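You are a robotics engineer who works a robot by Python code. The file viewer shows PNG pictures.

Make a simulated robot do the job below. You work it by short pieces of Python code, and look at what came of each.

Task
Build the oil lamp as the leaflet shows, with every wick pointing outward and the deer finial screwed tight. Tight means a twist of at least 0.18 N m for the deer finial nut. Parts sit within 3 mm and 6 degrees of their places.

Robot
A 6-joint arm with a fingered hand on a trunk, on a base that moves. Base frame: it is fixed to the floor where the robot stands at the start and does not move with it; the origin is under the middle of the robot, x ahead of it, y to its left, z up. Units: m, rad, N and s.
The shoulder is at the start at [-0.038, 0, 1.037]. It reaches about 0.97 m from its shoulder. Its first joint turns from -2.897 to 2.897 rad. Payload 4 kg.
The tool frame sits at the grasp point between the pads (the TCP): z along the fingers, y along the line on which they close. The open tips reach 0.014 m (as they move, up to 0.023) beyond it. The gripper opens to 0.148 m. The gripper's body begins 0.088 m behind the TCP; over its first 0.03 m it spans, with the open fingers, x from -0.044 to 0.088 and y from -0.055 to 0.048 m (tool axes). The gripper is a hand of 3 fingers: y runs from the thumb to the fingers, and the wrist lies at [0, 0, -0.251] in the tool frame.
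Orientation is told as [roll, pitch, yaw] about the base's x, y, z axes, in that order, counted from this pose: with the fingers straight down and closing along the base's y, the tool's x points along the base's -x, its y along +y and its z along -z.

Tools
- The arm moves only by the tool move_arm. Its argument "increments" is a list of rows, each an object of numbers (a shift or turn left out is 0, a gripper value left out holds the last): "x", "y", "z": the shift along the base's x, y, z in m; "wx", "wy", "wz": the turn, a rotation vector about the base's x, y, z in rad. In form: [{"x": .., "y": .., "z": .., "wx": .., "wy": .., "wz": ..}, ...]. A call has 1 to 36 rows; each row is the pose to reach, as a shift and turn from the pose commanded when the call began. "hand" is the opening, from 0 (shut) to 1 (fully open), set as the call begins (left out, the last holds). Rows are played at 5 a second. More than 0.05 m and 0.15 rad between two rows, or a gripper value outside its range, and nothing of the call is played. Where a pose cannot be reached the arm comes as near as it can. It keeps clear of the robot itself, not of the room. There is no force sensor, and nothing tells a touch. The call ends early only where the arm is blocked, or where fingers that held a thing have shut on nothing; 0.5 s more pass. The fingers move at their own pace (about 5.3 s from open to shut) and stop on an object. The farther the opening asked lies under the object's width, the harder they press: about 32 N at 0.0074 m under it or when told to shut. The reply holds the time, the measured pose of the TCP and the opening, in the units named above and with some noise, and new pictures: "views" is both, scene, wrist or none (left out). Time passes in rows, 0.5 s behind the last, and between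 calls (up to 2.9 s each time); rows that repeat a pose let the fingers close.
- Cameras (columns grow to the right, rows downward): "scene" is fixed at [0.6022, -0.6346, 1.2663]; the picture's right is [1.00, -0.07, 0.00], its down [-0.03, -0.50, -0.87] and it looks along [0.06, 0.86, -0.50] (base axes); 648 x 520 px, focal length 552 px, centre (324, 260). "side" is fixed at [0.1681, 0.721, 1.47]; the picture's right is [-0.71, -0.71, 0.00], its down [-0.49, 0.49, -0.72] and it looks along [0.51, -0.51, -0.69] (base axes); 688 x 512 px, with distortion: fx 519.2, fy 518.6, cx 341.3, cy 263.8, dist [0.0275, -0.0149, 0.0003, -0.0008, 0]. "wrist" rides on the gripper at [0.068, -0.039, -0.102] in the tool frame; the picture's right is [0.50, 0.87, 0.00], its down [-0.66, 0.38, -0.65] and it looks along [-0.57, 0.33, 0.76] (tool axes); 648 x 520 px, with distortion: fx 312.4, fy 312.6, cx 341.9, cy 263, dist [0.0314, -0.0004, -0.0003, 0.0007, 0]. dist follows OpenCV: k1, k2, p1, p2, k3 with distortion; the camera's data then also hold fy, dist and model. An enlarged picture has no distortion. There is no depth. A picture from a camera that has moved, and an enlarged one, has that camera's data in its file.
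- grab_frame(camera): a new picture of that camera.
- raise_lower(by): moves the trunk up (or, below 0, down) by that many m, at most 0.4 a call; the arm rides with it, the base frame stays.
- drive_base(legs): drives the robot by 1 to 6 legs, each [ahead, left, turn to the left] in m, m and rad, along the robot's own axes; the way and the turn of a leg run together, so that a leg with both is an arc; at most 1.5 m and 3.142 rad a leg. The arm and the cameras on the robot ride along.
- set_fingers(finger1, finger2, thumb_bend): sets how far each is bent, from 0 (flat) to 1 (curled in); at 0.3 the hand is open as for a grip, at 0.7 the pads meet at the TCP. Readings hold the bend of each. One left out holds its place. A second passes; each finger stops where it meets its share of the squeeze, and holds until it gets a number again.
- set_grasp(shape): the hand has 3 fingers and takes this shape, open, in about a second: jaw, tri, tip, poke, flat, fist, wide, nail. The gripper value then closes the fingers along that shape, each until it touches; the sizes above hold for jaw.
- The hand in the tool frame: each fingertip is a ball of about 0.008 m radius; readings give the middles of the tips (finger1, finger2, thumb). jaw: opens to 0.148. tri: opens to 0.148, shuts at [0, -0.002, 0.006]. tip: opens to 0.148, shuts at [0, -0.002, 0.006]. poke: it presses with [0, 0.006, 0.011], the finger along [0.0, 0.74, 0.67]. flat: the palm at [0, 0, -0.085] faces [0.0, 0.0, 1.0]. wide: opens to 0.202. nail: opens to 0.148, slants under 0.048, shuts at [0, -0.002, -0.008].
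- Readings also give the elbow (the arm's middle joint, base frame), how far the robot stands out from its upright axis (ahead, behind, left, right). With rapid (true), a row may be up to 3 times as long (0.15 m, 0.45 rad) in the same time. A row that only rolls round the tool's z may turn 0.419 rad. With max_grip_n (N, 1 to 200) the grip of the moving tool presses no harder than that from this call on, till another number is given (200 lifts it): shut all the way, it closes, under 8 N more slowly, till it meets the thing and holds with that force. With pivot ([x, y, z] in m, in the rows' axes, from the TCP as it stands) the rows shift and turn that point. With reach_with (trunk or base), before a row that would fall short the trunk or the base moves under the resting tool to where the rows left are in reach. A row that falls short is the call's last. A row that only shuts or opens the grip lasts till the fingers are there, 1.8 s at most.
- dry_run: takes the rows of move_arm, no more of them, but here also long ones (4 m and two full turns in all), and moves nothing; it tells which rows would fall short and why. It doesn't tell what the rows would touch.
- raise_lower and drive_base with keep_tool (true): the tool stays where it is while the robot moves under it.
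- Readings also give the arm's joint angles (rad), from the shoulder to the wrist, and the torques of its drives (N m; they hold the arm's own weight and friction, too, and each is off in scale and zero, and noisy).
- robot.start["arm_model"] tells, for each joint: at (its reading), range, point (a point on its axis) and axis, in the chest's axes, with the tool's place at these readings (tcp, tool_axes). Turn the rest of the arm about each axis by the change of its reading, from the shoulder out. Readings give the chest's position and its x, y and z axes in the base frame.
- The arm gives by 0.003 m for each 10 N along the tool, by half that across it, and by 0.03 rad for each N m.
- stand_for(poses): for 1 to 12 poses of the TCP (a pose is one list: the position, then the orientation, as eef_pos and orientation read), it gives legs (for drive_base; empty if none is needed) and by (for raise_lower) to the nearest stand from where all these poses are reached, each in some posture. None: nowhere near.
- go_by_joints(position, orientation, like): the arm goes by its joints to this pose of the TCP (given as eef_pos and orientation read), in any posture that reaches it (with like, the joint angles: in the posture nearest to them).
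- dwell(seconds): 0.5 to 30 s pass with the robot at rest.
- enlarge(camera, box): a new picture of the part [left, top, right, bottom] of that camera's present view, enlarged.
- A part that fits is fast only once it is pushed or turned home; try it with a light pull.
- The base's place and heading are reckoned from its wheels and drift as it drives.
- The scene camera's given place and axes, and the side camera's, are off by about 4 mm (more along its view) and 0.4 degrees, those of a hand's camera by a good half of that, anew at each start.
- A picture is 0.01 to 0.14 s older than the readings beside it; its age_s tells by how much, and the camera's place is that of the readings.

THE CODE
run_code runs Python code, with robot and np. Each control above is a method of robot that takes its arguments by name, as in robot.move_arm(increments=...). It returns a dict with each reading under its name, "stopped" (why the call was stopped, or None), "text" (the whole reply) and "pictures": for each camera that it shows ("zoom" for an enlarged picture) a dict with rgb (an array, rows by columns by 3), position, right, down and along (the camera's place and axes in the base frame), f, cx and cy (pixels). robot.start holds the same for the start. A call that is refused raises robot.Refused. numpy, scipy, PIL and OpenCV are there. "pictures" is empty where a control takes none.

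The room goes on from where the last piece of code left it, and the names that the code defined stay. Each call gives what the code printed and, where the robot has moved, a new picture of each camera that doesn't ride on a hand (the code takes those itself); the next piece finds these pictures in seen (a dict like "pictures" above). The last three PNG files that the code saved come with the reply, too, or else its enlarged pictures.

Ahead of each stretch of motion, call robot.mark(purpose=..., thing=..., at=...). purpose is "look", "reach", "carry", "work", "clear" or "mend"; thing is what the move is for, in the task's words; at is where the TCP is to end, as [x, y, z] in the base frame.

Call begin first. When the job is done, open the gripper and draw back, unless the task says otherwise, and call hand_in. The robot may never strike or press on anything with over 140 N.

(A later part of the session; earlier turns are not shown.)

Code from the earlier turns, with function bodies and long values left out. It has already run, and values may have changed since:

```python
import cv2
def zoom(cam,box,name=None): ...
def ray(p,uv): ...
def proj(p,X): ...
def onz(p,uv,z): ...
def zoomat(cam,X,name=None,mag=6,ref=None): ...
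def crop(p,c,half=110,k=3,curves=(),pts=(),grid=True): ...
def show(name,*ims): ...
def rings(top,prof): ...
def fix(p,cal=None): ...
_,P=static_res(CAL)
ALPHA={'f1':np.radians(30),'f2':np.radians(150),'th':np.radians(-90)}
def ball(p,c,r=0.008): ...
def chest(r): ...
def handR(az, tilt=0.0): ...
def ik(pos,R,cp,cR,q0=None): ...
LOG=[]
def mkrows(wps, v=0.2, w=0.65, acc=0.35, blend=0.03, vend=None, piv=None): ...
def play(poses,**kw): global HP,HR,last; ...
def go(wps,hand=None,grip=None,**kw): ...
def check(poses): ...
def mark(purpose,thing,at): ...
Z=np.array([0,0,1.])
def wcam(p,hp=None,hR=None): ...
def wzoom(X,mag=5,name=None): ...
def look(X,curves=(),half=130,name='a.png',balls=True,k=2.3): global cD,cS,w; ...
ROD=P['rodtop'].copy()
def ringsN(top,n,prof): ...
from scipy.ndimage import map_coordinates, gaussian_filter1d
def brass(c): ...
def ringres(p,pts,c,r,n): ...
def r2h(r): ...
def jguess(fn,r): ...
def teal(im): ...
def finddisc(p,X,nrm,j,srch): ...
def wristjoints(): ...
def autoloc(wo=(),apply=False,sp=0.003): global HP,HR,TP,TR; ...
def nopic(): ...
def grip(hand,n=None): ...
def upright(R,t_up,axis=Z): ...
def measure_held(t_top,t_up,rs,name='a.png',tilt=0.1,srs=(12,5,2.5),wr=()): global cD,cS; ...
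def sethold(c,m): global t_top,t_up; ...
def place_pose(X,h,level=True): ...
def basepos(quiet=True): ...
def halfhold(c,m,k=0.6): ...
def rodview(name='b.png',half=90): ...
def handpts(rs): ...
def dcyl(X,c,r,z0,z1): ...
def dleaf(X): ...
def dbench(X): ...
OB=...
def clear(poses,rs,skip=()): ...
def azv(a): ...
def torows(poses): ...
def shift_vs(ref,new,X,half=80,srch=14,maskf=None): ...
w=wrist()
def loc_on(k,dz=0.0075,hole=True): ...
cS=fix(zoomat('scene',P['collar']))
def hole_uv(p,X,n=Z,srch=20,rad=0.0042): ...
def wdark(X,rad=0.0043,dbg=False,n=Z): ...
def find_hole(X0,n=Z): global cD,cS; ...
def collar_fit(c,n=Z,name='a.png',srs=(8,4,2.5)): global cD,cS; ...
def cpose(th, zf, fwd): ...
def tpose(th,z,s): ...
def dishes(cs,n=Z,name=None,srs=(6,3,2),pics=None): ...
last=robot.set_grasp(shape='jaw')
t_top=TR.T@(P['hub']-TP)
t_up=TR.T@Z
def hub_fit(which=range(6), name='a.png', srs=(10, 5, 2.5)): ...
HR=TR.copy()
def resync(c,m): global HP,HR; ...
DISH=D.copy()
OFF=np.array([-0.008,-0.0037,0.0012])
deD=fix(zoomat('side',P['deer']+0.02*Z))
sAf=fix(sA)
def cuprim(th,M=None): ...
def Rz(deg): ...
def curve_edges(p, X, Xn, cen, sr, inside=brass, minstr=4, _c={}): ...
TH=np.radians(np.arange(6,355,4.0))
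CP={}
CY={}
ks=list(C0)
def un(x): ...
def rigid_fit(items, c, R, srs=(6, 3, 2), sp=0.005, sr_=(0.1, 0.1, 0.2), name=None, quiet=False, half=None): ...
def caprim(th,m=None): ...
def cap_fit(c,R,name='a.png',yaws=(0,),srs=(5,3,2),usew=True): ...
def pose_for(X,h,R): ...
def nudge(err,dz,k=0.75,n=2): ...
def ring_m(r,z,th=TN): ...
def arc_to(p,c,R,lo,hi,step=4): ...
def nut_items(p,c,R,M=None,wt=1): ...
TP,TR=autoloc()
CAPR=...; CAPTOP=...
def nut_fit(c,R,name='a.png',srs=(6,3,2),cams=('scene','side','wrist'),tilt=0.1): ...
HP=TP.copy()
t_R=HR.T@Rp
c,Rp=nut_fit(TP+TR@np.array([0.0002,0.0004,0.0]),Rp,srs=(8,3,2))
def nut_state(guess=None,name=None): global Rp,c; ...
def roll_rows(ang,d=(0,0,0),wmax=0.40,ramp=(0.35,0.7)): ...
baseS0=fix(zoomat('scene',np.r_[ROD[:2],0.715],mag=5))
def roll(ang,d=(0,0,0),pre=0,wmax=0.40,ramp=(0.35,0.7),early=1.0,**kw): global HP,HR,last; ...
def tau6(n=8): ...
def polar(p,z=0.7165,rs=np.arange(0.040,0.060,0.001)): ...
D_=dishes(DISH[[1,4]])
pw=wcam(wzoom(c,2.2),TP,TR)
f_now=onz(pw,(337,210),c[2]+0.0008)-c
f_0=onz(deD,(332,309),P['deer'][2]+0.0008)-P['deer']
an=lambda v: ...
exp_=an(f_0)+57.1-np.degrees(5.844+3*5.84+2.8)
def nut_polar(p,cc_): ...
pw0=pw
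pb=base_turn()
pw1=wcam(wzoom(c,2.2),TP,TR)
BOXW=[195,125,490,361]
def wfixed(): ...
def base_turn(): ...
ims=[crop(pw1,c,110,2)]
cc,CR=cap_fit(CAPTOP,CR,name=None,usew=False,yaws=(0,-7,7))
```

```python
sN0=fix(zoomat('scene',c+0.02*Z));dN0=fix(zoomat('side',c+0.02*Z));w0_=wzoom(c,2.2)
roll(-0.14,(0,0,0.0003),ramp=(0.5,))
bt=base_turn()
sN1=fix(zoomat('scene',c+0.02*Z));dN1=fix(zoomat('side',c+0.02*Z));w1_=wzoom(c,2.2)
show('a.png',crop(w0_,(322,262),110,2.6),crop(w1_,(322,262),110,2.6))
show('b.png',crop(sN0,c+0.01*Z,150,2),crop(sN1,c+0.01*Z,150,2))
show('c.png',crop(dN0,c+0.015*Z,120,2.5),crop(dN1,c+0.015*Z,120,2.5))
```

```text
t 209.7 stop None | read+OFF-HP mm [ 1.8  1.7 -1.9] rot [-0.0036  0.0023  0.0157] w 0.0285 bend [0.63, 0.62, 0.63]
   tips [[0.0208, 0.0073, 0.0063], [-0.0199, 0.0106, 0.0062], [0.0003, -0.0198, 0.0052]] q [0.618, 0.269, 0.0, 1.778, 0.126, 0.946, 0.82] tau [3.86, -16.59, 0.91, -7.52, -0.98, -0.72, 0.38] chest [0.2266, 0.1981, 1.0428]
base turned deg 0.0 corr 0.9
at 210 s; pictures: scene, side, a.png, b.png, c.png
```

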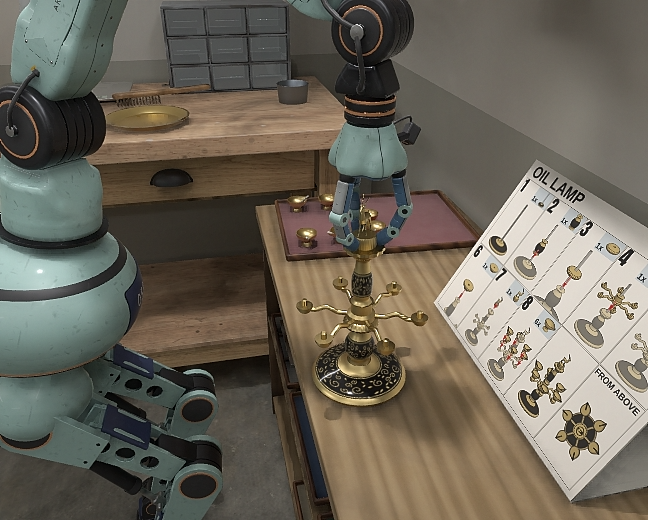

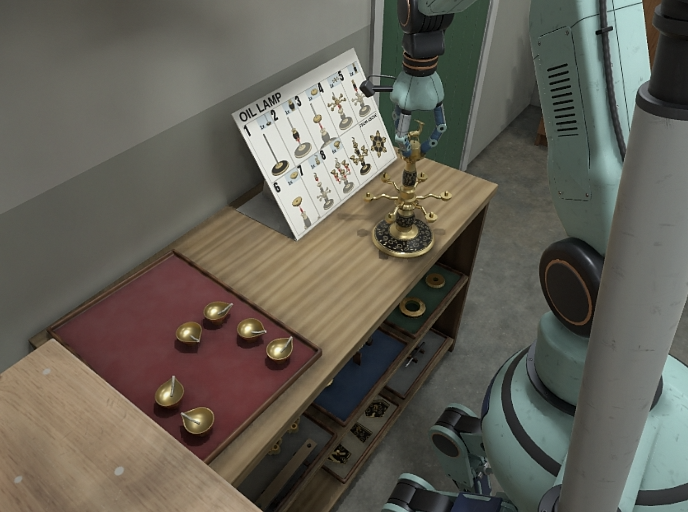

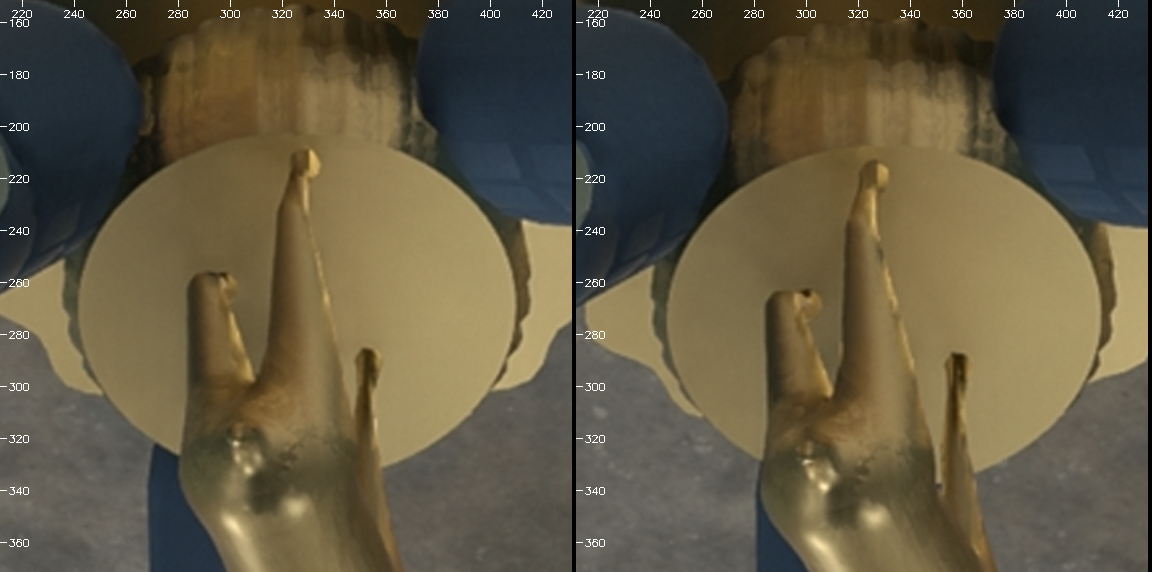

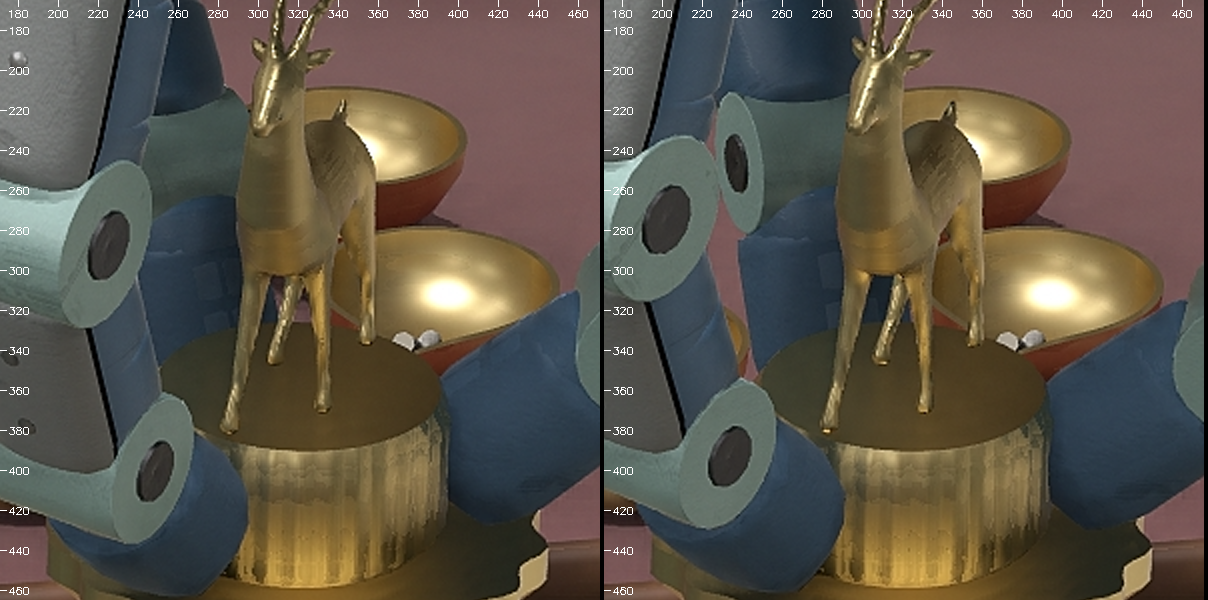

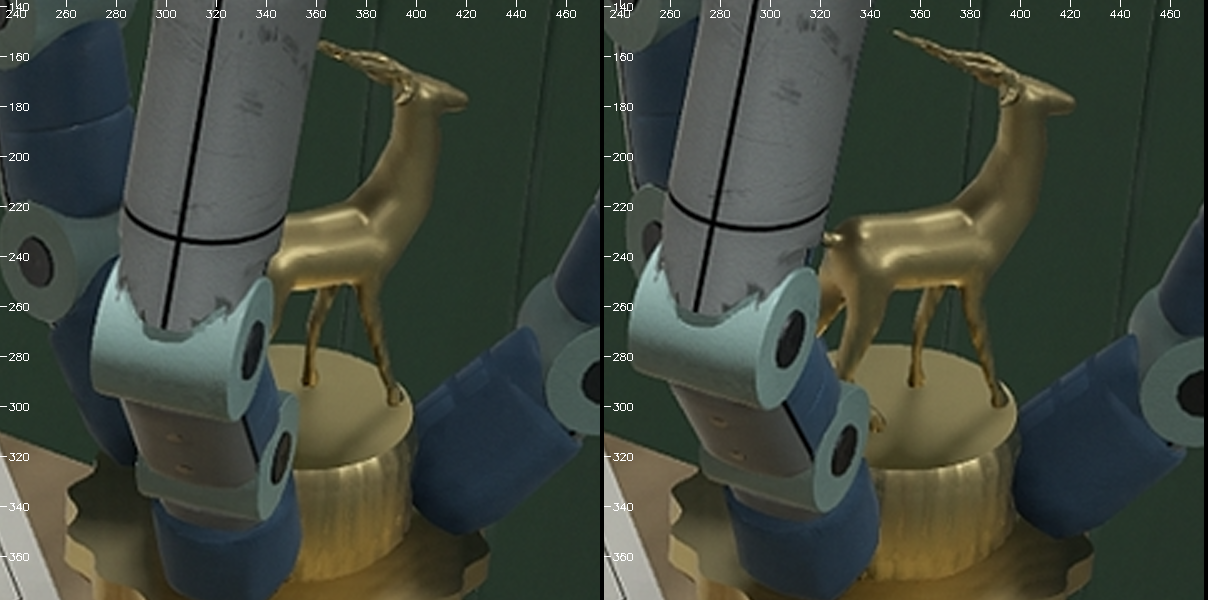

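```python
NUTTOP=c.copy()
DISH=dishes(DISH);DAZ=np.degrees(np.arctan2(*(DISH-DISH.mean(0))[:,[1,0]].T));print(DISH.mean(0),DAZ)
for k in ('slimL','capL','rod'): OB.pop(k,None)
OB['slim1']=(ROD,0.0146,0.837,0.882);OB['slim2']=(ROD,0.012,0.882,0.892);OB['slim3']=(ROD,0.0105,0.892,0.904);OB['slim4']=(ROD,0.0145,0.904,0.912)
OB['cap1']=(ROD,0.022,0.912,0.916);OB['cap2']=(ROD,0.028,0.916,0.924);OB['nut']=(ROD,0.0167,0.924,0.941);OB['deerL']=(ROD,0.017,0.941,0.996);OB['head']=(ROD+0.015*azv(-115),0.008,0.965,0.988)
for r in (0.029,0.035):
  for off in (0,15,20,25,30,35,45):
    az=0-120+off  # spout (azimuth 0) = az+120-off
    H=handpts([r]*3);X=ROD*[1,1,0]+[0.0816,0,0.849]+H[:,:3]@handR(az).T
    print(r,off,{k:round(float((dcyl(X,*OB[k])-H[:,3]).min()*1000),1) for k in ('hubL','slim1','slim2','slim3','slim4','cap1','cap2','nut','deerL')})
print(ALPHA)
p=fix(zoomat('scene',HP+0.06*Z,mag=3));q=fix(zoomat('side',HP+0.06*Z,mag=4));H=handpts([0.021]*3);X=HP+H[:,:3]@HR.T
show('a.png',crop(p,HP+0.06*Z,260,1.4,curves=[ball(p,x,r)[::3] for x,r in zip(X,H[:,3])]),crop(q,HP+0.06*Z,256,1.4,curves=[ball(q,x,r)[::3] for x,r in zip(X,H[:,3])]))
```

```text
fit [ 0.7193 -0.0769  0.8186] d mm [-0.0493  0.0048 -0.1448] axis [-0. -0.  1.] inl [(77, 83), (68, 74)]
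fit [ 0.7761 -0.0184  0.8187] d mm [ 0.0483 -0.0339 -0.0902] axis [-0. -0.  1.] inl [(78, 86), (63, 74)]
fit [0.7538 0.06   0.8188] d mm [ 0.0346  0.0174 -0.1129] axis [-0. -0.  1.] inl [(80, 83), (78, 85)]
fit [0.6747 0.08   0.8188] d mm [ 0.1     0.1218 -0.1025] axis [-0. -0.  1.] inl [(80, 86), (79, 84)]
fit [0.6178 0.0215 0.8188] d mm [-0.0593  0.1511 -0.0795] axis [-0. -0.  1.] inl [(79, 87), (83, 87)]
fit [ 0.6402 -0.057   0.8186] d mm [ 0.0426  0.0531 -0.1311] axis [-0. -0.  1.] inl [(64, 71), (83, 86)]
[0.697  0.0015 0.8187] [ -74.133   -14.1655   45.8256  105.8543  165.8381 -134.1405]
0.029 0 {'hubL': 15.9, 'slim1': 1.9, 'slim2': 2.4, 'slim3': 4.1, 'slim4': 5.8, 'cap1': 2.5, 'cap2': -1.8, 'nut': 11.5, 'deerL': 16.6}
0.029 15 {'hubL': 18.0, 'slim1': 6.6, 'slim2': 7.7, 'slim3': 9.3, 'slim4': 9.9, 'cap1': 5.6, 'cap2': 1.3, 'nut': 14.4, 'deerL': 18.7}
0.029 20 {'hubL': 19.7, 'slim1': 9.9, 'slim2': 11.2, 'slim3': 12.8, 'slim4': 12.7, 'cap1': 7.9, 'cap2': 3.5, 'nut': 16.5, 'deerL': 17.6}
0.029 25 {'hubL': 21.8, 'slim1': 13.7, 'slim2': 15.3, 'slim3': 16.9, 'slim4': 16.0, 'cap1': 10.9, 'cap2': 6.2, 'nut': 18.0, 'deerL': 16.8}
0.029 30 {'hubL': 24.3, 'slim1': 18.0, 'slim2': 19.6, 'slim3': 21.2, 'slim4': 19.7, 'cap1': 14.2, 'cap2': 9.3, 'nut': 17.7, 'deerL': 16.6}
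0.029 35 {'hubL': 27.2, 'slim1': 22.4, 'slim2': 24.2, 'slim3': 25.8, 'slim4': 23.7, 'cap1': 17.9, 'cap2': 12.6, 'nut': 18.0, 'deerL': 16.8}
0.029 45 {'hubL': 33.4, 'slim1': 31.7, 'slim2': 33.8, 'slim3': 35.3, 'slim4': 32.1, 'cap1': 25.8, 'cap2': 19.1, 'nut': 19.8, 'deerL': 18.7}
0.035 0 {'hubL': 13.0, 'slim1': -0.7, 'slim2': -0.7, 'slim3': 0.9, 'slim4': 3.4, 'cap1': 0.3, 'cap2': -3.4, 'nut': 9.8, 'deerL': 16.6}
0.035 15 {'hubL': 15.5, 'slim1': 4.8, 'slim2': 5.5, 'slim3': 7.0, 'slim4': 8.0, 'cap1': 3.6, 'cap2': -0.1, 'nut': 12.9, 'deerL': 18.7}
0.035 20 {'hubL': 17.3, 'slim1': 8.5, 'slim2': 9.4, 'slim3': 11.0, 'slim4': 11.1, 'cap1': 6.1, 'cap2': 2.3, 'nut': 15.2, 'deerL': 17.6}
0.035 25 {'hubL': 19.7, 'slim1': 12.6, 'slim2': 13.9, 'slim3': 15.4, 'slim4': 14.7, 'cap1': 9.3, 'cap2': 5.2, 'nut': 17.9, 'deerL': 16.8}
0.035 30 {'hubL': 22.4, 'slim1': 17.1, 'slim2': 18.6, 'slim3': 20.2, 'slim4': 18.7, 'cap1': 12.9, 'cap2': 8.4, 'nut': 17.7, 'deerL': 16.6}
0.035 35 {'hubL': 25.5, 'slim1': 21.8, 'slim2': 23.6, 'slim3': 25.1, 'slim4': 22.9, 'cap1': 16.9, 'cap2': 11.9, 'nut': 18.0, 'deerL': 16.8}
0.035 45 {'hubL': 32.2, 'slim1': 31.5, 'slim2': 33.7, 'slim3': 35.2, 'slim4': 31.8, 'cap1': 25.4, 'cap2': 19.1, 'nut': 19.8, 'deerL': 18.7}
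{'f1': np.float64(0.5235987755982988), 'f2': np.float64(2.6179938779914944), 'th': np.float64(-1.5707963267948966)}
at 210 s; pictures: a.png
```

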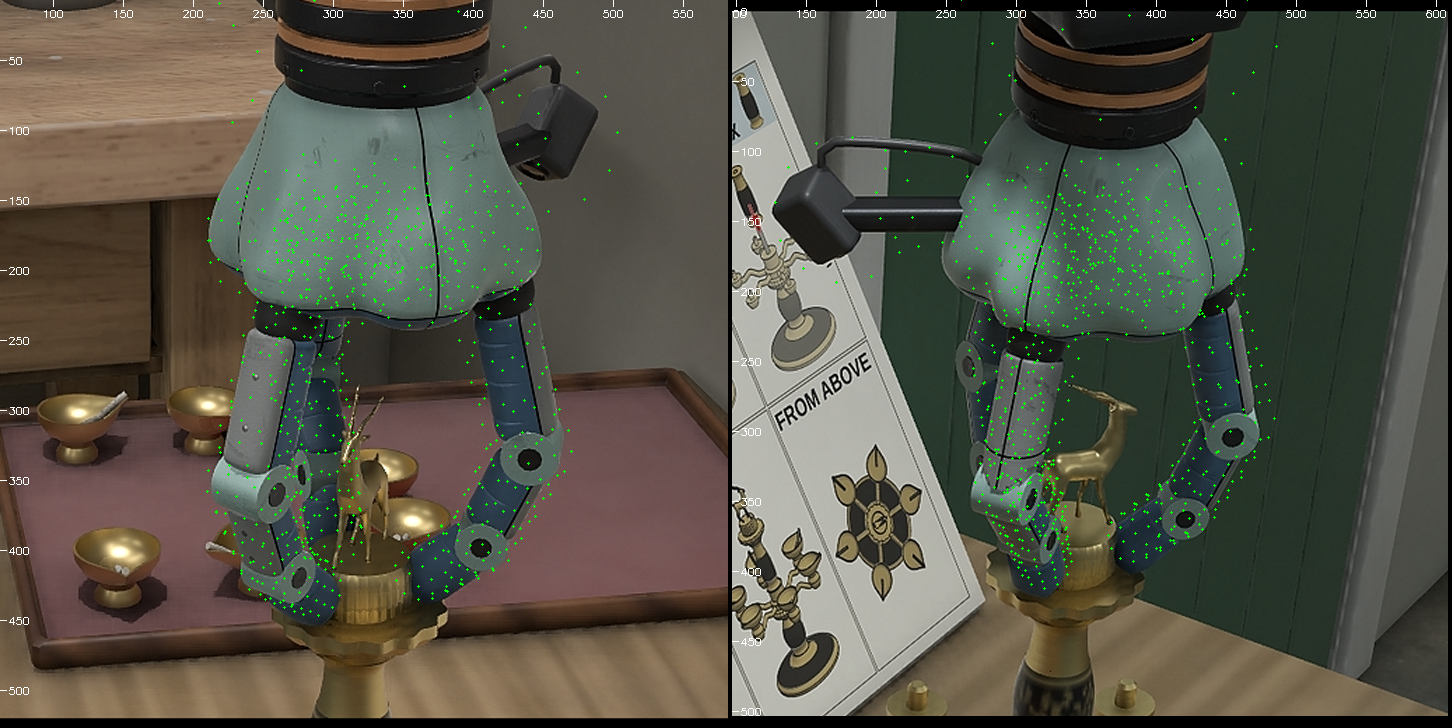

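```python
ASG={'A':0,'C':5,'E':1,'B':4,'F':2,'D':3}
wrap=lambda a:(a+180)%360-180
Hh=handpts([0.037]*3)
def clr_at(p,az,keys,H=Hh):
    X=p+H[:,:3]@handR(az).T;D={k:(dcyl(X,*OB[k])-H[:,3]).min() for k in keys};D['bench']=(dbench(X)-H[:,3]).min();D['leaf']=(dleaf(X)-H[:,3]).min()
    return {k:round(float(v*1000)) for k,v in D.items() if v<0.02}
for k,i in ASG.items():
    for s in (90,150,-150,30):
        az0=wrap(CY[k]-s-35)+35;az1=az0+wrap(DAZ[i]-CY[k])
        a0=np.degrees(np.arctan2(CP[k][1]-0.2,CP[k][0]-0.257))+6;a1=np.degrees(np.arctan2(DISH[i][1]-0.2,DISH[i][0]-0.257))-5
        print(k,'s',s,'az',round(az0),round(az1),'q6',round(a0-az0),round(a1-az1),clr_at(CP[k]+0.002*Z,az0,[o for o in OB if (o[:3]=='cup' or o[:2]=='sp') and o[-1]!=k]),clr_at(DISH[i]+0.03*Z,az1,['head']))
```

```text
A s 90 az 185 196 q6 -150 -232 {'cupB': 3, 'spB': -4} {}
A s 150 az 125 136 q6 -90 -172 {} {}
A s -150 az 65 76 q6 -30 -112 {'cupB': -2, 'spB': -6} {}
A s 30 az -115 -104 q6 150 68 {} {}
C s 90 az 161 136 q6 -131 -175 {'cupB': 12, 'cupD': -9, 'spD': 11} {'head': 17}
C s 150 az 101 76 q6 -71 -115 {'cupB': 15} {'head': 17}
C s -150 az 41 16 q6 -11 -55 {'cupB': 16, 'cupD': -9, 'spD': 11} {'head': 17}
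C s 30 az -139 -164 q6 169 125 {'cupB': 15} {'head': 17}
E s 90 az -135 -104 q6 183 76 {'cupF': 3, 'spF': -7} {}
E s 150 az 165 196 q6 -117 -224 {'cupF': 17, 'bench': 3} {}
E s -150 az 105 136 q6 -57 -164 {'cupF': 3, 'spF': -7} {}
E s 30 az -75 -44 q6 123 16 {'cupF': 17, 'bench': 2} {}
B s 90 az 115 76 q6 -83 -107 {'cupA': -1} {}
B s 150 az 55 16 q6 -23 -47 {'cupC': 6, 'spC': 2} {}
B s -150 az -5 -44 q6 37 13 {'cupA': 4} {}
B s 30 az 175 136 q6 -143 -167 {'cupC': 12, 'spC': 10} {}
F s 90 az -65 -44 q6 117 23 {'cupE': 0, 'bench': -13} {}
F s 150 az -125 -104 q6 177 83 {'bench': 13} {}
F s -150 az 175 196 q6 -123 -217 {'cupE': 4, 'bench': -1} {}
F s 30 az -5 16 q6 57 -37 {'bench': -34} {}
D s 90 az 89 16 q6 -53 -37 {'cupC': -7} {}
D s 150 az 29 -44 q6 7 23 {'cupC': 19} {}
D s -150 az -31 -104 q6 67 83 {'cupC': -8} {}
D s 30 az 149 76 q6 -113 -97 {'cupC': 19} {}
at 210 s; pictures: none, as the robot has not moved
```

```python
print(w['position'])
pB=fix(zoom('scene',[200,110,362,240]));pB2=fix(zoom('side',[0,320,258,512]))
show('a.png',crop(w,(324,260),324,1.3)[80:760],crop(pB,(324,260),324,1.3)[80:760])
show('b.png',crop(pB2,(344,256),344,1.3)[110:790])
```

```text
[0.694  0.5743 0.8283]
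at 210 s; pictures: a.png, b.png
```

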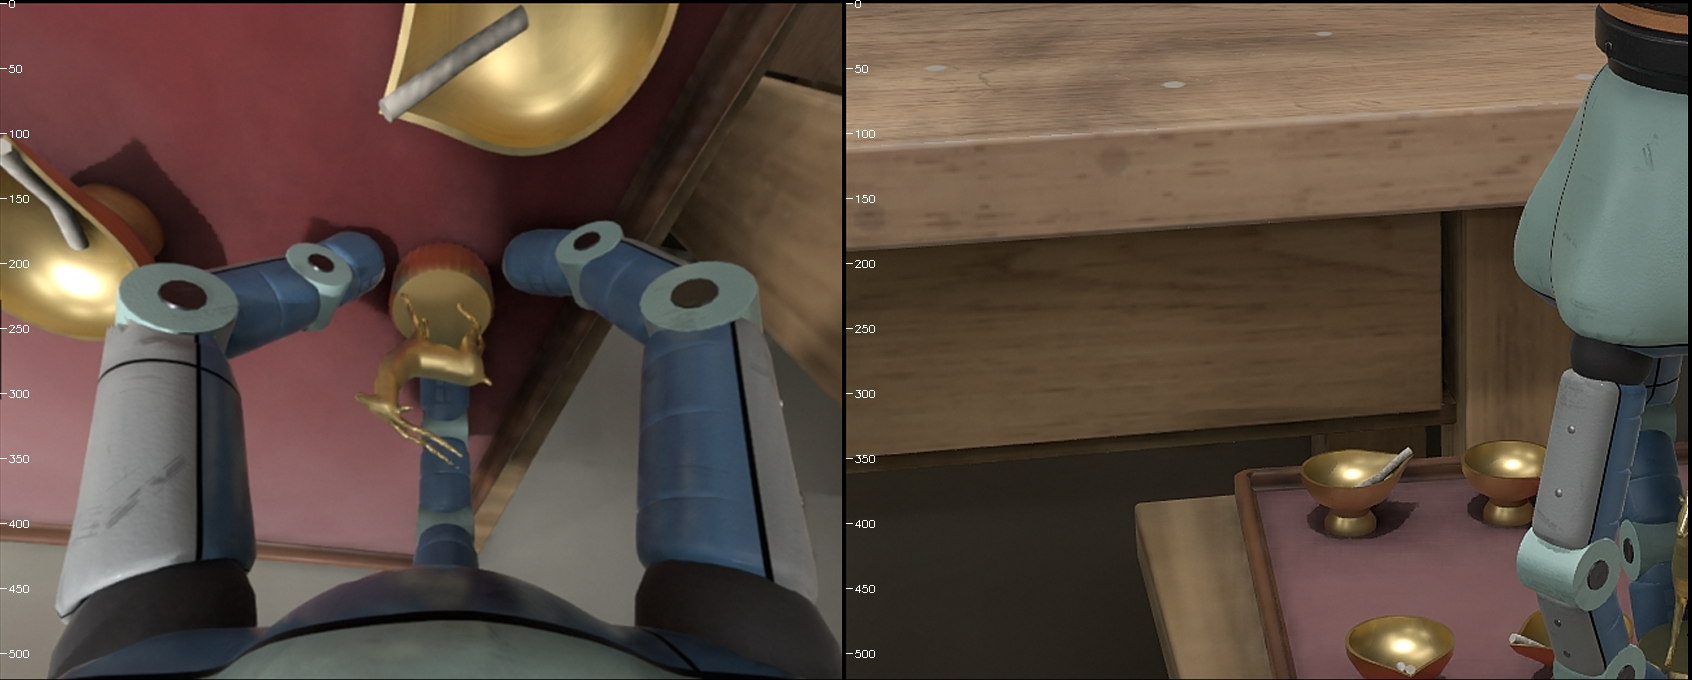

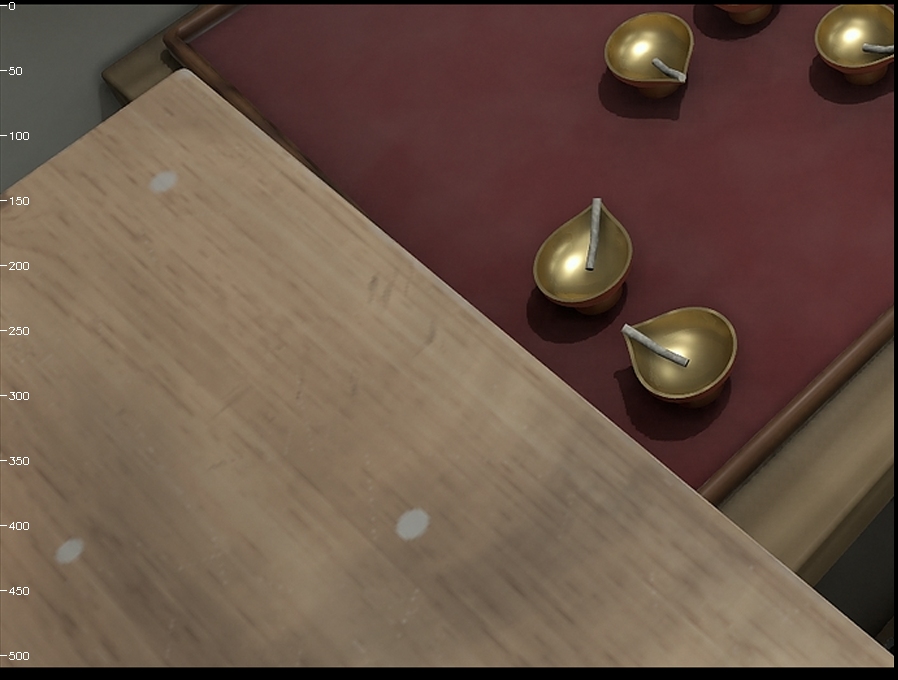

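```python
def vedge(r1,r2):
    (o1,d1),(o2,d2)=r1,r2;t=np.linalg.solve(np.c_[d1[:2],-d2[:2]],(o2-o1)[:2]);return (o1+t[0]*d1)
for uv in ((592,58),(640,69)): print('left',vedge(ray(w,uv),ray(pB,(471,250))))
for uv in ((560,228),(640,298)): print('right',vedge(ray(w,uv),ray(sAf,(388,80))))
print('top edge',[onz(pB2,uv,0.881) for uv in ((148,53),(400,261),(680,495))])
for u,v in ((20,113),(250,97),(500,79)):
    o,d=ray(pB,(u,v));n=np.array([0.174,-0.985,0]);t=((np.array([0.787,0.685,0])-o)@n)/(d@n);print(o+t*d)
for u,v in ((20,188),(250,173),(500,157)):
    o,d=ray(pB,(u,v));n=np.array([0.174,-0.985,0]);t=((np.array([0.787,0.685,0])-o)@n)/(d@n);print(o+t*d)
nopic()
```

```text
left [0.6757 0.7218 0.6096]
left [0.6755 0.7187 0.6512]
right [0.7464 0.7186 0.6862]
right [0.7481 0.7341 0.731 ]
top edge [array([0.7798, 0.6841, 0.881 ]), array([0.5747, 0.6529, 0.881 ]), array([0.3971, 0.6268, 0.881 ])]
[0.4116 0.6187 0.8815]
[0.5422 0.6417 0.8814]
[0.6906 0.668  0.8817]
[0.4071 0.6179 0.8371]
[0.5397 0.6413 0.8355]
[0.6907 0.668  0.8334]
at 210 s; pictures: a.png
```

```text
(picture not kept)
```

```python
import itertools,functools
def dbox(q): return np.linalg.norm(np.maximum(q,0),axis=1)+np.minimum(q.max(1),0)
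def dbench(X):
    d=X-np.array([0.787,0.684,0.881]);a=d@[0.988,0.155,0];b=d@[0.155,-0.988,0]
    return np.minimum(dbox(np.c_[a,b,np.maximum(d[:,2],0.826-X[:,2])]),dbox(np.c_[a,b+0.025,d[:,2]]))
Hh=handpts([0.036]*3);opt={}
for k in ks:
    a0=np.degrees(np.arctan2(CP[k][1]-0.2,CP[k][0]-0.257))+6
    for s in (90,150,-150,30):
        az0=wrap(CY[k]-s-a0)+a0
        if abs(a0-az0)>163: continue
        X=CP[k]+0.002*Z+Hh[:,:3]@handR(az0).T
        if min((dbench(X+dz*Z)-Hh[:,3]).min() for dz in (0,0.02))<0.010: continue
        need=frozenset(o for o in ks if o!=k and min((dcyl(X,*OB[n+o])-Hh[:,3]).min() for n in ('cup','sp'))<0.008)
        opt[k,s]=(az0,need)
print(opt)
@functools.lru_cache(None)
def best_seq(left,pegs,az):
    if not left: return 0,()
    b=(1e9,())
    for (k,s),(az0,need) in opt.items():
        if k not in left or need&left: continue
        for i in pegs:
            a1=np.degrees(np.arctan2(DISH[i][1]-0.2,DISH[i][0]-0.257))-5;az1=round(wrap(DAZ[i]-s-a1)+a1,1)
            if abs(a1-az1)>163: continue
            cst=lambda d:abs(d)+3*max(0,abs(d)-100)
            c_=cst(az0-az)+cst(az1-az0)+(35 if abs(wrap(3*(az1-76)))<30 else 0)+len(left)*DISH[i][1]*40
            r=best_seq(left-{k},pegs-{i},az1)
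            if c_+r[0]<b[0]: b=(c_+r[0],((k,s,round(az0,1),i,az1),)+r[1])
    return b
azof=lambda R:np.degrees(np.arctan2(R[1,1],R[0,1]))
print(azof(HR));sq=best_seq(frozenset(ks),frozenset(range(6)),round(azof(HR),1));print(sq[0])
for s in sq[1]: print(s,round(DAZ[s[3]]))
```

```text
{('A', 90): (np.float64(185.46840152173246), frozenset({'B'})), ('A', 150): (np.float64(125.46840152173247), frozenset()), ('A', -150): (np.float64(65.46840152173247), frozenset({'B'})), ('A', 30): (np.float64(-114.53159847826753), frozenset()), ('B', 90): (np.float64(115.32126575881809), frozenset({'A'})), ('B', 150): (np.float64(55.321265758818086), frozenset({'C'})), ('B', -150): (np.float64(-4.6787342411819175), frozenset({'A'})), ('B', 30): (np.float64(175.32126575881807), frozenset()), ('C', 90): (np.float64(160.96797272731993), frozenset({'D'})), ('C', 150): (np.float64(100.96797272731995), frozenset()), ('C', -150): (np.float64(40.967972727319946), frozenset({'D'})), ('D', 90): (np.float64(89.2173425237938), frozenset({'C'})), ('D', 150): (np.float64(29.21734252379381), frozenset()), ('D', -150): (np.float64(-30.78265747620616), frozenset({'C'})), ('D', 30): (np.float64(149.21734252379377), frozenset()), ('E', 150): (np.float64(165.4210131687674), frozenset()), ('E', -150): (np.float64(105.42101316876739), frozenset({'F'})), ('F', -150): (np.float64(175.444268847819), frozenset({'E'}))}
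-77.51539849698015
1541.4500434652991
('A', 30, np.float64(-114.5), 1, np.float64(-44.2)) -14
('C', 150, np.float64(101.0), 4, np.float64(15.8)) 166
('E', 150, np.float64(165.4), 5, np.float64(75.9)) -134
('F', -150, np.float64(175.4), 0, np.float64(75.9)) -74
('B', 90, np.float64(115.3), 3, np.float64(15.9)) 106
('D', 150, np.float64(29.2), 2, np.float64(-104.2)) 46
at 210 s; pictures: none, as the robot has not moved
```

```python
def q6at(p,az,guess):
    c1,c2=chest(last);q=np.array([0.3,0.5,1.7,0,0.8,np.radians(guess)]);q,e=ik(p-OFF,handR(az),c1,c2,q);return np.degrees(q[5]),e
A1={i:q6at(DISH[i]+0.03*Z,0,-30)[0] for i in range(6)};A0={k:q6at(CP[k],0,40)[0] for k in ks};print(A1,A0)
opt={}
for k in ks:
    for s in (90,150,-150,30):
        az0=wrap(CY[k]-s-A0[k])+A0[k]
        if abs(A0[k]-az0)>165.5: continue
        X=CP[k]+0.002*Z+Hh[:,:3]@handR(az0).T
        if min((dbench(X+dz*Z)-Hh[:,3]).min() for dz in (0,0.02))<0.010: continue
        opt[k,s]=(az0,frozenset(o for o in ks if o!=k and min((dcyl(X,*OB[n+o])-Hh[:,3]).min() for n in ('cup','sp'))<0.008))
@functools.lru_cache(None)
def best_seq(left,pegs,az):
    if not left: return 0,()
    b=(1e9,())
    for (k,s),(az0,need) in opt.items():
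        if k not in left or need&left: continue
        for i in pegs:
            a1=A1[i];az1=round(wrap(DAZ[i]-s-a1)+a1,1)
            if abs(a1-az1)>165.5: continue
            cst=lambda d:abs(d)+3*max(0,abs(d)-110)
            c_=cst(az0-az)+cst(az1-az0)+(25 if abs(wrap(3*(az1-76)))<30 else 0)+len(left)*DISH[i][1]*20
            r=best_seq(left-{k},pegs-{i},az1)
            if c_+r[0]<b[0]: b=(c_+r[0],((k,s,round(az0,1),i,az1),)+r[1])
    return b
sq=best_seq(frozenset(ks),frozenset(range(6)),round(azof(HR),1));print(sq[0])
for s in sq[1]: print(s,round(DAZ[s[3]]))
```

```text
{0: np.float64(-37.44508694982352), 1: np.float64(-27.706196144666176), 2: np.float64(-20.496069146178666), 3: np.float64(-22.43389103721484), 4: np.float64(-35.858786648620544), 5: np.float64(-42.99649607112483)} {'A': np.float64(36.769015530100866), 'B': np.float64(29.937655741115808), 'C': np.float64(26.506589459490137), 'D': np.float64(32.749372049485174), 'E': np.float64(47.03834714199522), 'F': np.float64(54.78534846444409)}
804.0614759302064
('A', 30, np.float64(-114.5), 2, np.float64(15.8)) 46
('D', 150, np.float64(29.2), 4, np.float64(15.8)) 166
('C', -150, np.float64(41.0), 0, np.float64(75.9)) -74
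('E', 150, np.float64(165.4), 5, np.float64(75.9)) -134
('F', -150, np.float64(175.4), 1, np.float64(135.8)) -14
('B', 90, np.float64(115.3), 3, np.float64(15.9)) 106
at 210 s; pictures: none, as the robot has not moved
```

```python
PLAN=[('A',27,2),('D',147,4),('C',-147,0),('E',147,5),('F',-147,1),('B',93,3)]
def azs(k,s,i): return wrap(CY[k]-s-A0[k])+A0[k],wrap(DAZ[i]-s-A1[i])+A1[i]
k,s,i=PLAN[0];az0,az1=azs(k,s,i);print(az0,az1)
hov=CP[k]+0.024*Z
HP=HP+[0.001,0.0005,-0.0005]
wps=[(HP+[0,0,0.105],HR),(np.array([0.66,0.22,0.99]),handR(-100)),(hov+[0,0,0.06],handR(az0)),(hov,handR(az0))]
rows=mkrows(wps,v=0.24,blend=0.03,vend=0.2);check(rows);clear(rows,0.037)
mark('clear','deer finial',HP+[0,0,0.1])
grip(r2h(0.037))
nut_state(guess=c)
sN2=fix(zoomat('scene',c+0.02*Z))
if np.hypot(*(TP-c)[:2])<0.003:
    mark('reach','oil cup',CP[k]+0.002*Z)
    play(rows)
    autoloc()
    def cup_items(p,wt=1): return [(p,cuprim(TH),cuprim(TH+0.003),(0,0,0),wt)]
    look(CP[k]+0.005*Z,curves=[CP[k]+cuprim(TH)@Rz(CY[k]).T],half=170)
    sN3=fix(zoomat('scene',c+0.02*Z))
    show('b.png',*[crop(p,c+0.01*Z,150,1.6) for p in (sN1,sN2,sN3)])
```

```text
-111.53159847826751 18.82561518801204
19 rows; qmin [-0.3418 -0.0004  1.6385 -0.1427  0.4392  0.8279  0.    ] qmax [0.6383 0.4901 2.0759 0.1307 1.1939 2.5743 0.    ]
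clear mm {'cupA': (14, 18, 30), 'spA': (10, 18, 0), 'cupB': (35, 18, 0), 'spB': (24, 18, 0), 'slim2': (45, 0, 15), 'slim3': (35, 0, 15), 'slim4': (27, 0, 15), 'cap1': (19, 0, 15), 'cap2': (9, 0, 15), 'nut': (11, 0, 15), 'deerL': (11, 0, 15), 'head': (7, 2, 15)}
t 211.1 stop None | read+OFF-HP mm [-1.6 -0.7 -0.5] rot [-0.0073  0.0004  0.0047] w 0.0576 bend [0.54, 0.54, 0.54]
   tips [[0.0314, 0.0187, 0.0056], [-0.032, 0.0176, 0.0064], [-0.0006, -0.0371, 0.0061]] q [0.62, 0.267, 0.0, 1.775, 0.126, 0.949, 0.831] tau [0.81, -14.03, 0.7, -6.06, -0.02, -0.03, 0.03] chest [0.2263, 0.1978, 1.0428]
autoloc dp [-0.15  0.66  0.3 ] +- [0.1  0.15 0.11] drot [-0.008   0.0002  0.0046] ['cf10', 'cf11', 'cf20', 'cf21', 'if10', 'if11', 'if20', 'if21', 'ith0', 'ith1'] maxres 2.7 | true-read [-6.5 -2.3  2. ]
fit [0.6967 0.0012 0.941 ] d mm [-0.    0.05  0.11] axis [-0.0019 -0.0024  1.    ] yaw -0.0 inl [(21, 23), (35, 35), (31, 33), (10, 10), (10, 10), (23, 25), (24, 24), (21, 23), (10, 10), (0, 0), (5, 17), (31, 32), (17, 27), (9, 9), (8, 8)]
in tool [-0.      0.0009  0.0021] [-0.0043  0.0097 -0.9999] | bottom - rod mm [  0.03   0.06 -11.22] gap 0.34 | hand-rod [-0.16  0.88  7.3 ]
t 215.3 stop None | read+OFF-HP mm [-0.9 -0.5  0.5] rot [-0.0047  0.0018  0.0032] w 0.0577 bend [0.54, 0.54, 0.54]
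   tips [[0.0318, 0.0187, 0.0062], [-0.032, 0.0176, 0.0064], [-0.0006, -0.0371, 0.0061]] q [-0.34, 0.494, 0.0, 2.039, -0.15, 0.445, 2.581] tau [-2.04, -14.84, 0.89, -4.14, -0.16, -0.18, 0.06] chest [0.2263, 0.1978, 1.0428]
autoloc dp [ 0.35 -1.72  0.66] +- [0.16 0.19 0.19] drot [-0.0049  0.0025  0.0029] ['cf10', 'cf11', 'cf20', 'cf21', 'if20', 'if21', 'ith0', 'ith1'] maxres 0.8 | true-read [-6.7 -5.   1.4]
at 215 s; pictures: scene, side, a.png, b.png
```

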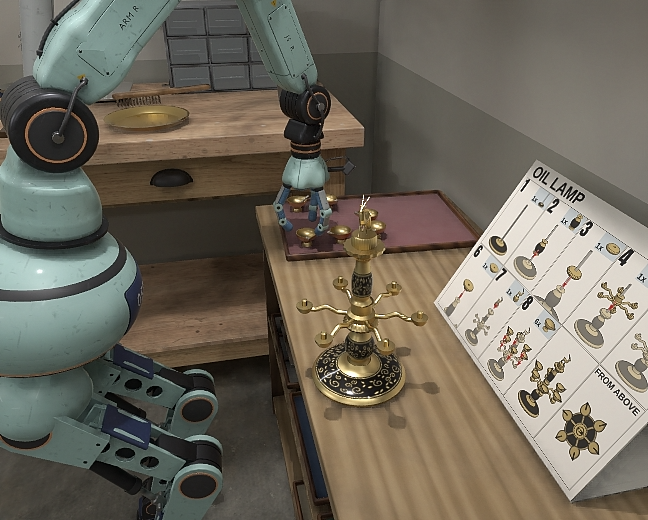

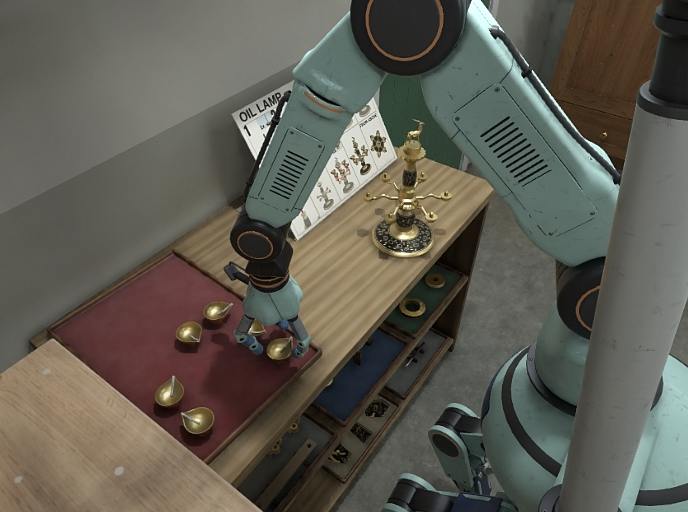

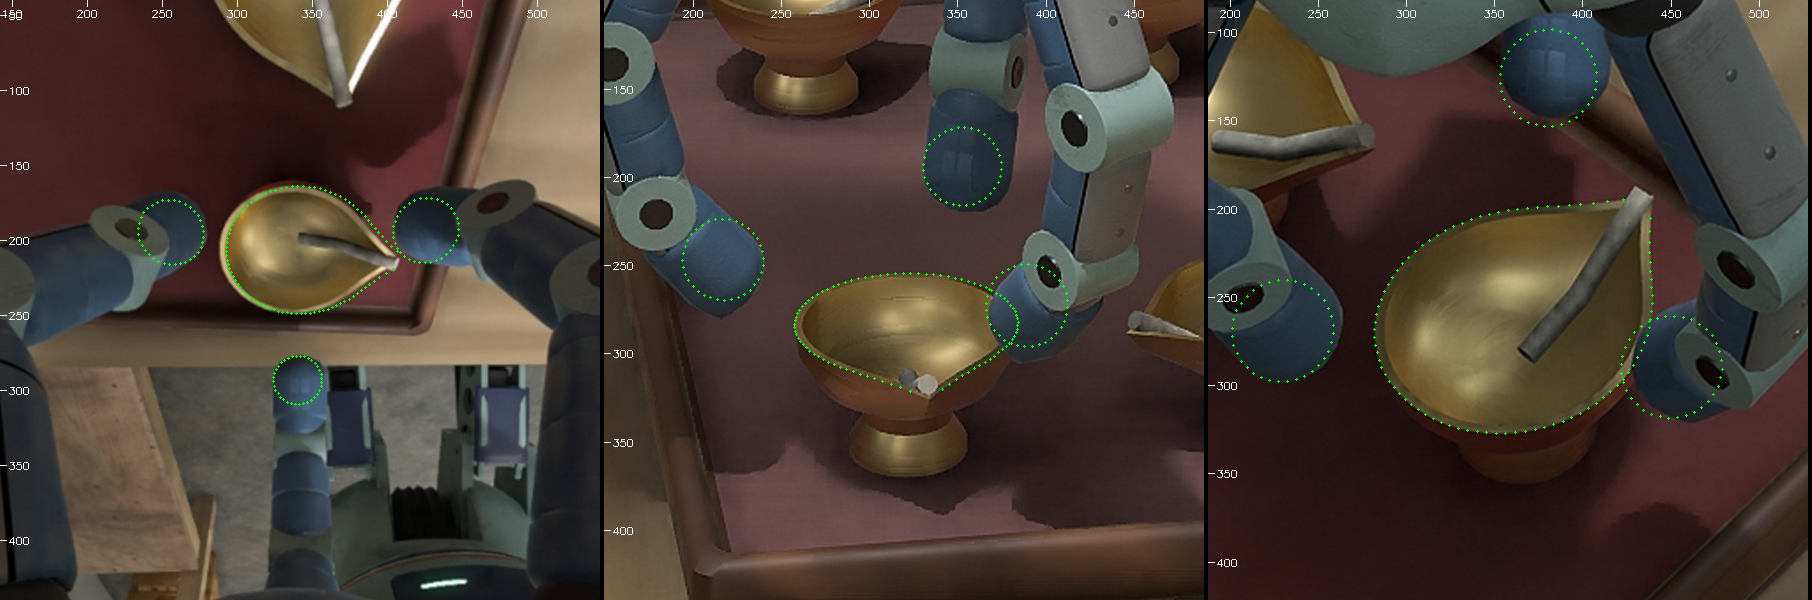

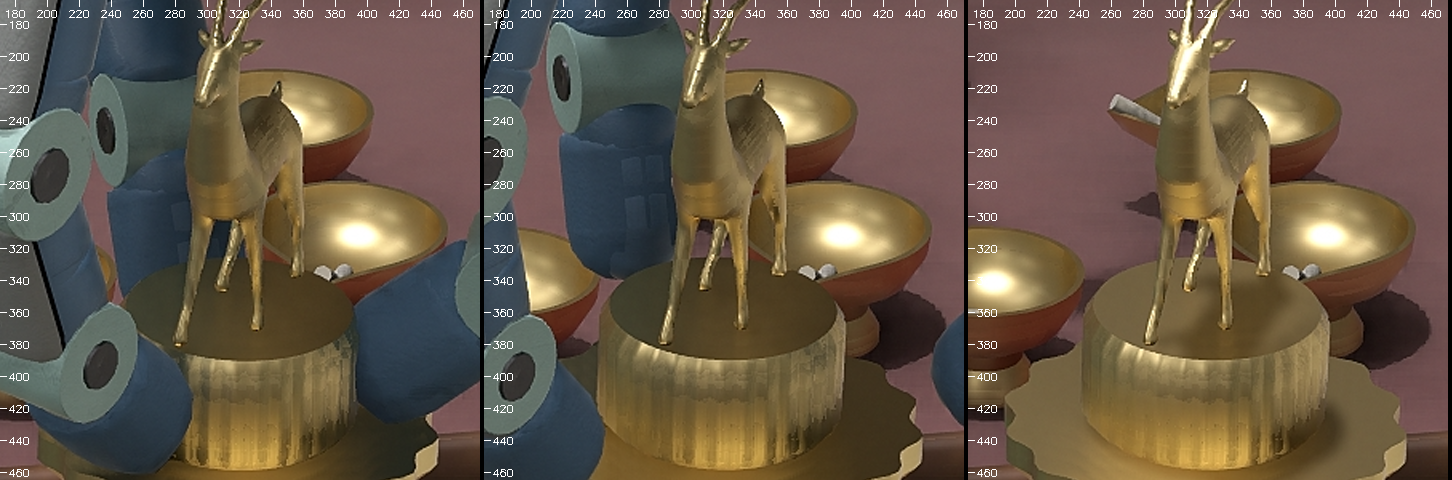

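```python
def cup_fit(c,R,name='a.png',srs=(6,3,2),cams=('scene','side','wrist'),tilt=0.1,sp=0.005,quiet=False):
    ps=[(wcam(wzoom(c,1.6),TP,TR) if cam=='wrist' else fix(zoomat(cam,c))) for cam in cams]
    return rigid_fit(sum([cup_items(p) for p in ps],[]),c,R,srs=srs,sr_=(tilt,tilt,0.2),sp=sp,name=name,quiet=quiet)[:2]
cw,Rw=cup_fit(CP[k],Rz(CY[k]),name=None,cams=('wrist',),tilt=1e-5)
cf,Rf=cup_fit(CP[k],Rz(CY[k]),name=None,cams=('scene','side'),tilt=1e-5)
prof=[(-0.002,0.0223),(-0.004,0.0217),(-0.008,0.0195),(-0.012,0.0160)]
show('a.png',crop(cS,CP[k]-0.01*Z,80,4.2),crop(cS,CP[k]-0.01*Z,80,4.2,curves=rings(CP[k],prof)))
```

```text
fit [0.6344 0.4117 0.7385] d mm [0.05 0.19 0.79] axis [ 0. -0.  1.] yaw -84.3 inl [(87, 87)]
fit [0.6343 0.4115 0.7377] d mm [-0.   -0.04 -0.01] axis [0. 0. 1.] yaw -84.5 inl [(57, 69), (81, 82)]
at 215 s; pictures: a.png
```

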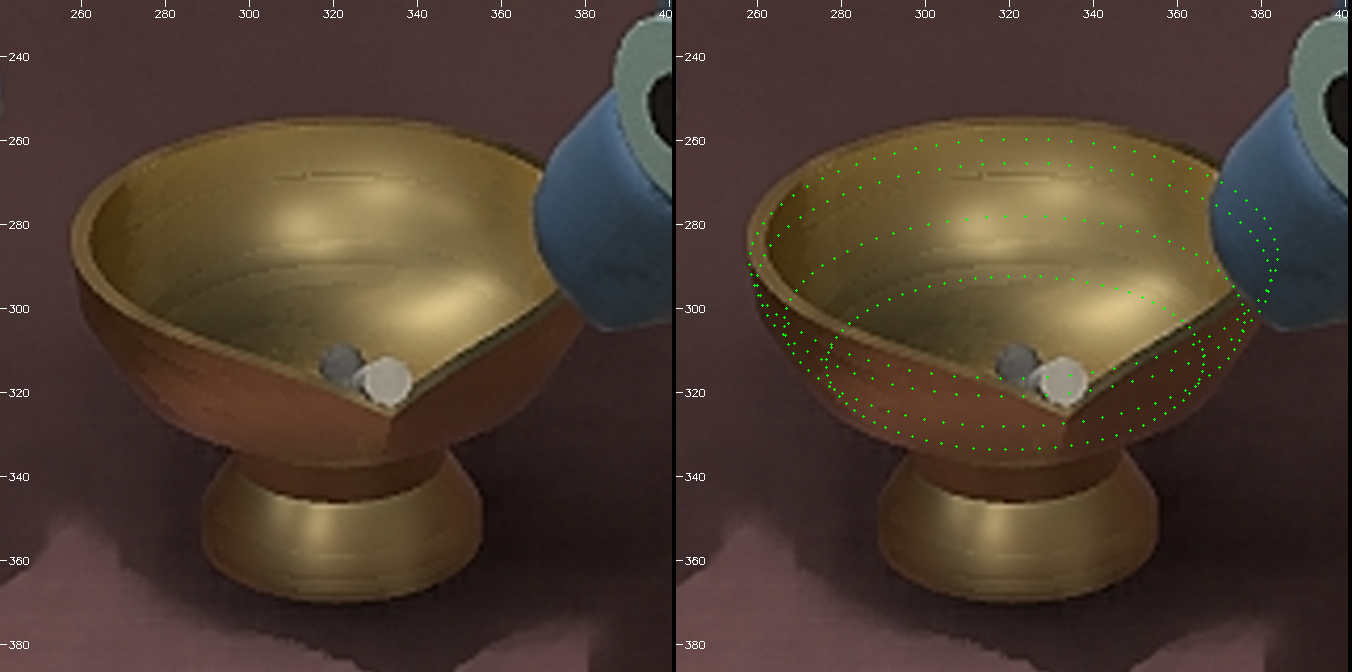

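```python
def cup_loc(k):
    # true hand place from the fixed cameras and the wrist view of the standing cup
    global TP
    autoloc();cw,Rw=cup_fit(CP[k],Rz(CY[k]),name=None,cams=('wrist',),tilt=1e-5,quiet=True)
    print('wrist says mm',np.round((cw-CP[k])*1000,2));TP=TP-0.5*(cw-CP[k]);print('hand - cup mm',np.round((TP-CP[k])*1000,2))
def held_state(name='a.png',cams=('scene','side','wrist'),srs=(8,3,2),keep=True):
    global c,Rp,t_top,t_up,t_R
    autoloc();c,Rp=cup_fit(TP+TR@t_top,TR@t_R,name=name,cams=cams,srs=srs)
    print('in tool mm',np.round(TR.T@(c-TP)*1000,2),'axis in tool',TR.T@Rp[:,2])
    if keep: t_top=TR.T@(c-TP);t_R=TR.T@Rp;t_up=t_R[:,2]
    if not name: nopic()
cup_loc(k)
HP=HP+np.array([0.55,0.55,0.8])*(TP-HP)
go([(CP[k]+0.0015*Z+0.0005*azv(CY[k]),handR(az0))],v=0.06,acc=0.15,vend=0.08)
cup_loc(k)
if np.hypot(*(TP-CP[k])[:2])<0.002 and -0.0003<TP[2]-CP[k][2]<0.003:
    grip(0,10)
    t_top=TR.T@(CP[k]-TP);t_R=TR.T@Rz(CY[k]);t_up=t_R[:,2]
    held_state()
```

```text
autoloc dp [ 0.35 -1.72  0.66] +- [0.16 0.19 0.19] drot [-0.0049  0.0025  0.0029] ['cf10', 'cf11', 'cf20', 'cf21', 'if20', 'if21', 'ith0', 'ith1'] maxres 0.8 | true-read [-6.7 -5.   1.4]
wrist says mm [0.04 0.18 0.78]
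hand - cup mm [ 0.33 -1.81 24.27]
t 216.8 stop None | read+OFF-HP mm [-0.5  2.9 -1.5] rot [-0.0047  0.0018  0.0032] w 0.0577 bend [0.54, 0.54, 0.54]
   tips [[0.0318, 0.0187, 0.0062], [-0.032, 0.0176, 0.0064], [-0.0006, -0.0371, 0.0061]] q [-0.34, 0.548, 0.0, 2.033, -0.168, 0.398, 2.601] tau [-1.72, -15.7, 0.83, -4.16, -0.12, -0.18, 0.03] chest [0.2263, 0.1978, 1.0428]
autoloc dp [-0.71  0.17  1.15] +- [0.16 0.19 0.19] drot [-0.0048  0.0025  0.0028] ['cf10', 'cf11', 'cf20', 'cf21', 'if20', 'if21', 'ith0', 'ith1'] maxres 0.8 | true-read [-8.3 -6.5  3.9]
wrist says mm [0.18 0.17 0.72]
hand - cup mm [-0.75 -0.41  2.29]
t 218.3 stop None | read+OFF-HP mm [-0.4  2.9 -1.6] rot [-0.0047  0.0018  0.0032] w 0.0356 bend [0.63, 0.63, 0.6]
   tips [[0.0179, 0.0105, 0.0043], [-0.0196, 0.0118, 0.004], [-0.0003, -0.0246, 0.0042]] q [-0.34, 0.548, 0.0, 2.033, -0.168, 0.396, 2.601] tau [-1.84, -15.76, 0.63, -3.97, -0.07, -0.06, 0.01] chest [0.2264, 0.1978, 1.0428]
autoloc dp [-0.42 -0.02  0.52] +- [0.17 0.2  0.2 ] drot [-0.005   0.0023  0.0032] ['cf10', 'cf11', 'cf20', 'cf21', 'if20', 'if21', 'ith0', 'ith1'] maxres 1.3 | true-read [-8.1 -6.7  3.4]
fit [0.6355 0.4106 0.7377] d mm [ 0.86 -0.84  0.24] axis [-0.0761 -0.0122  0.997 ] yaw -80.9 inl [(8, 16), (28, 40), (14, 22)]
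in tool mm [ 1.65 -0.2   2.05] axis in tool [-0.0667  0.0445 -0.9968]
at 218 s; pictures: scene, side, a.png
```

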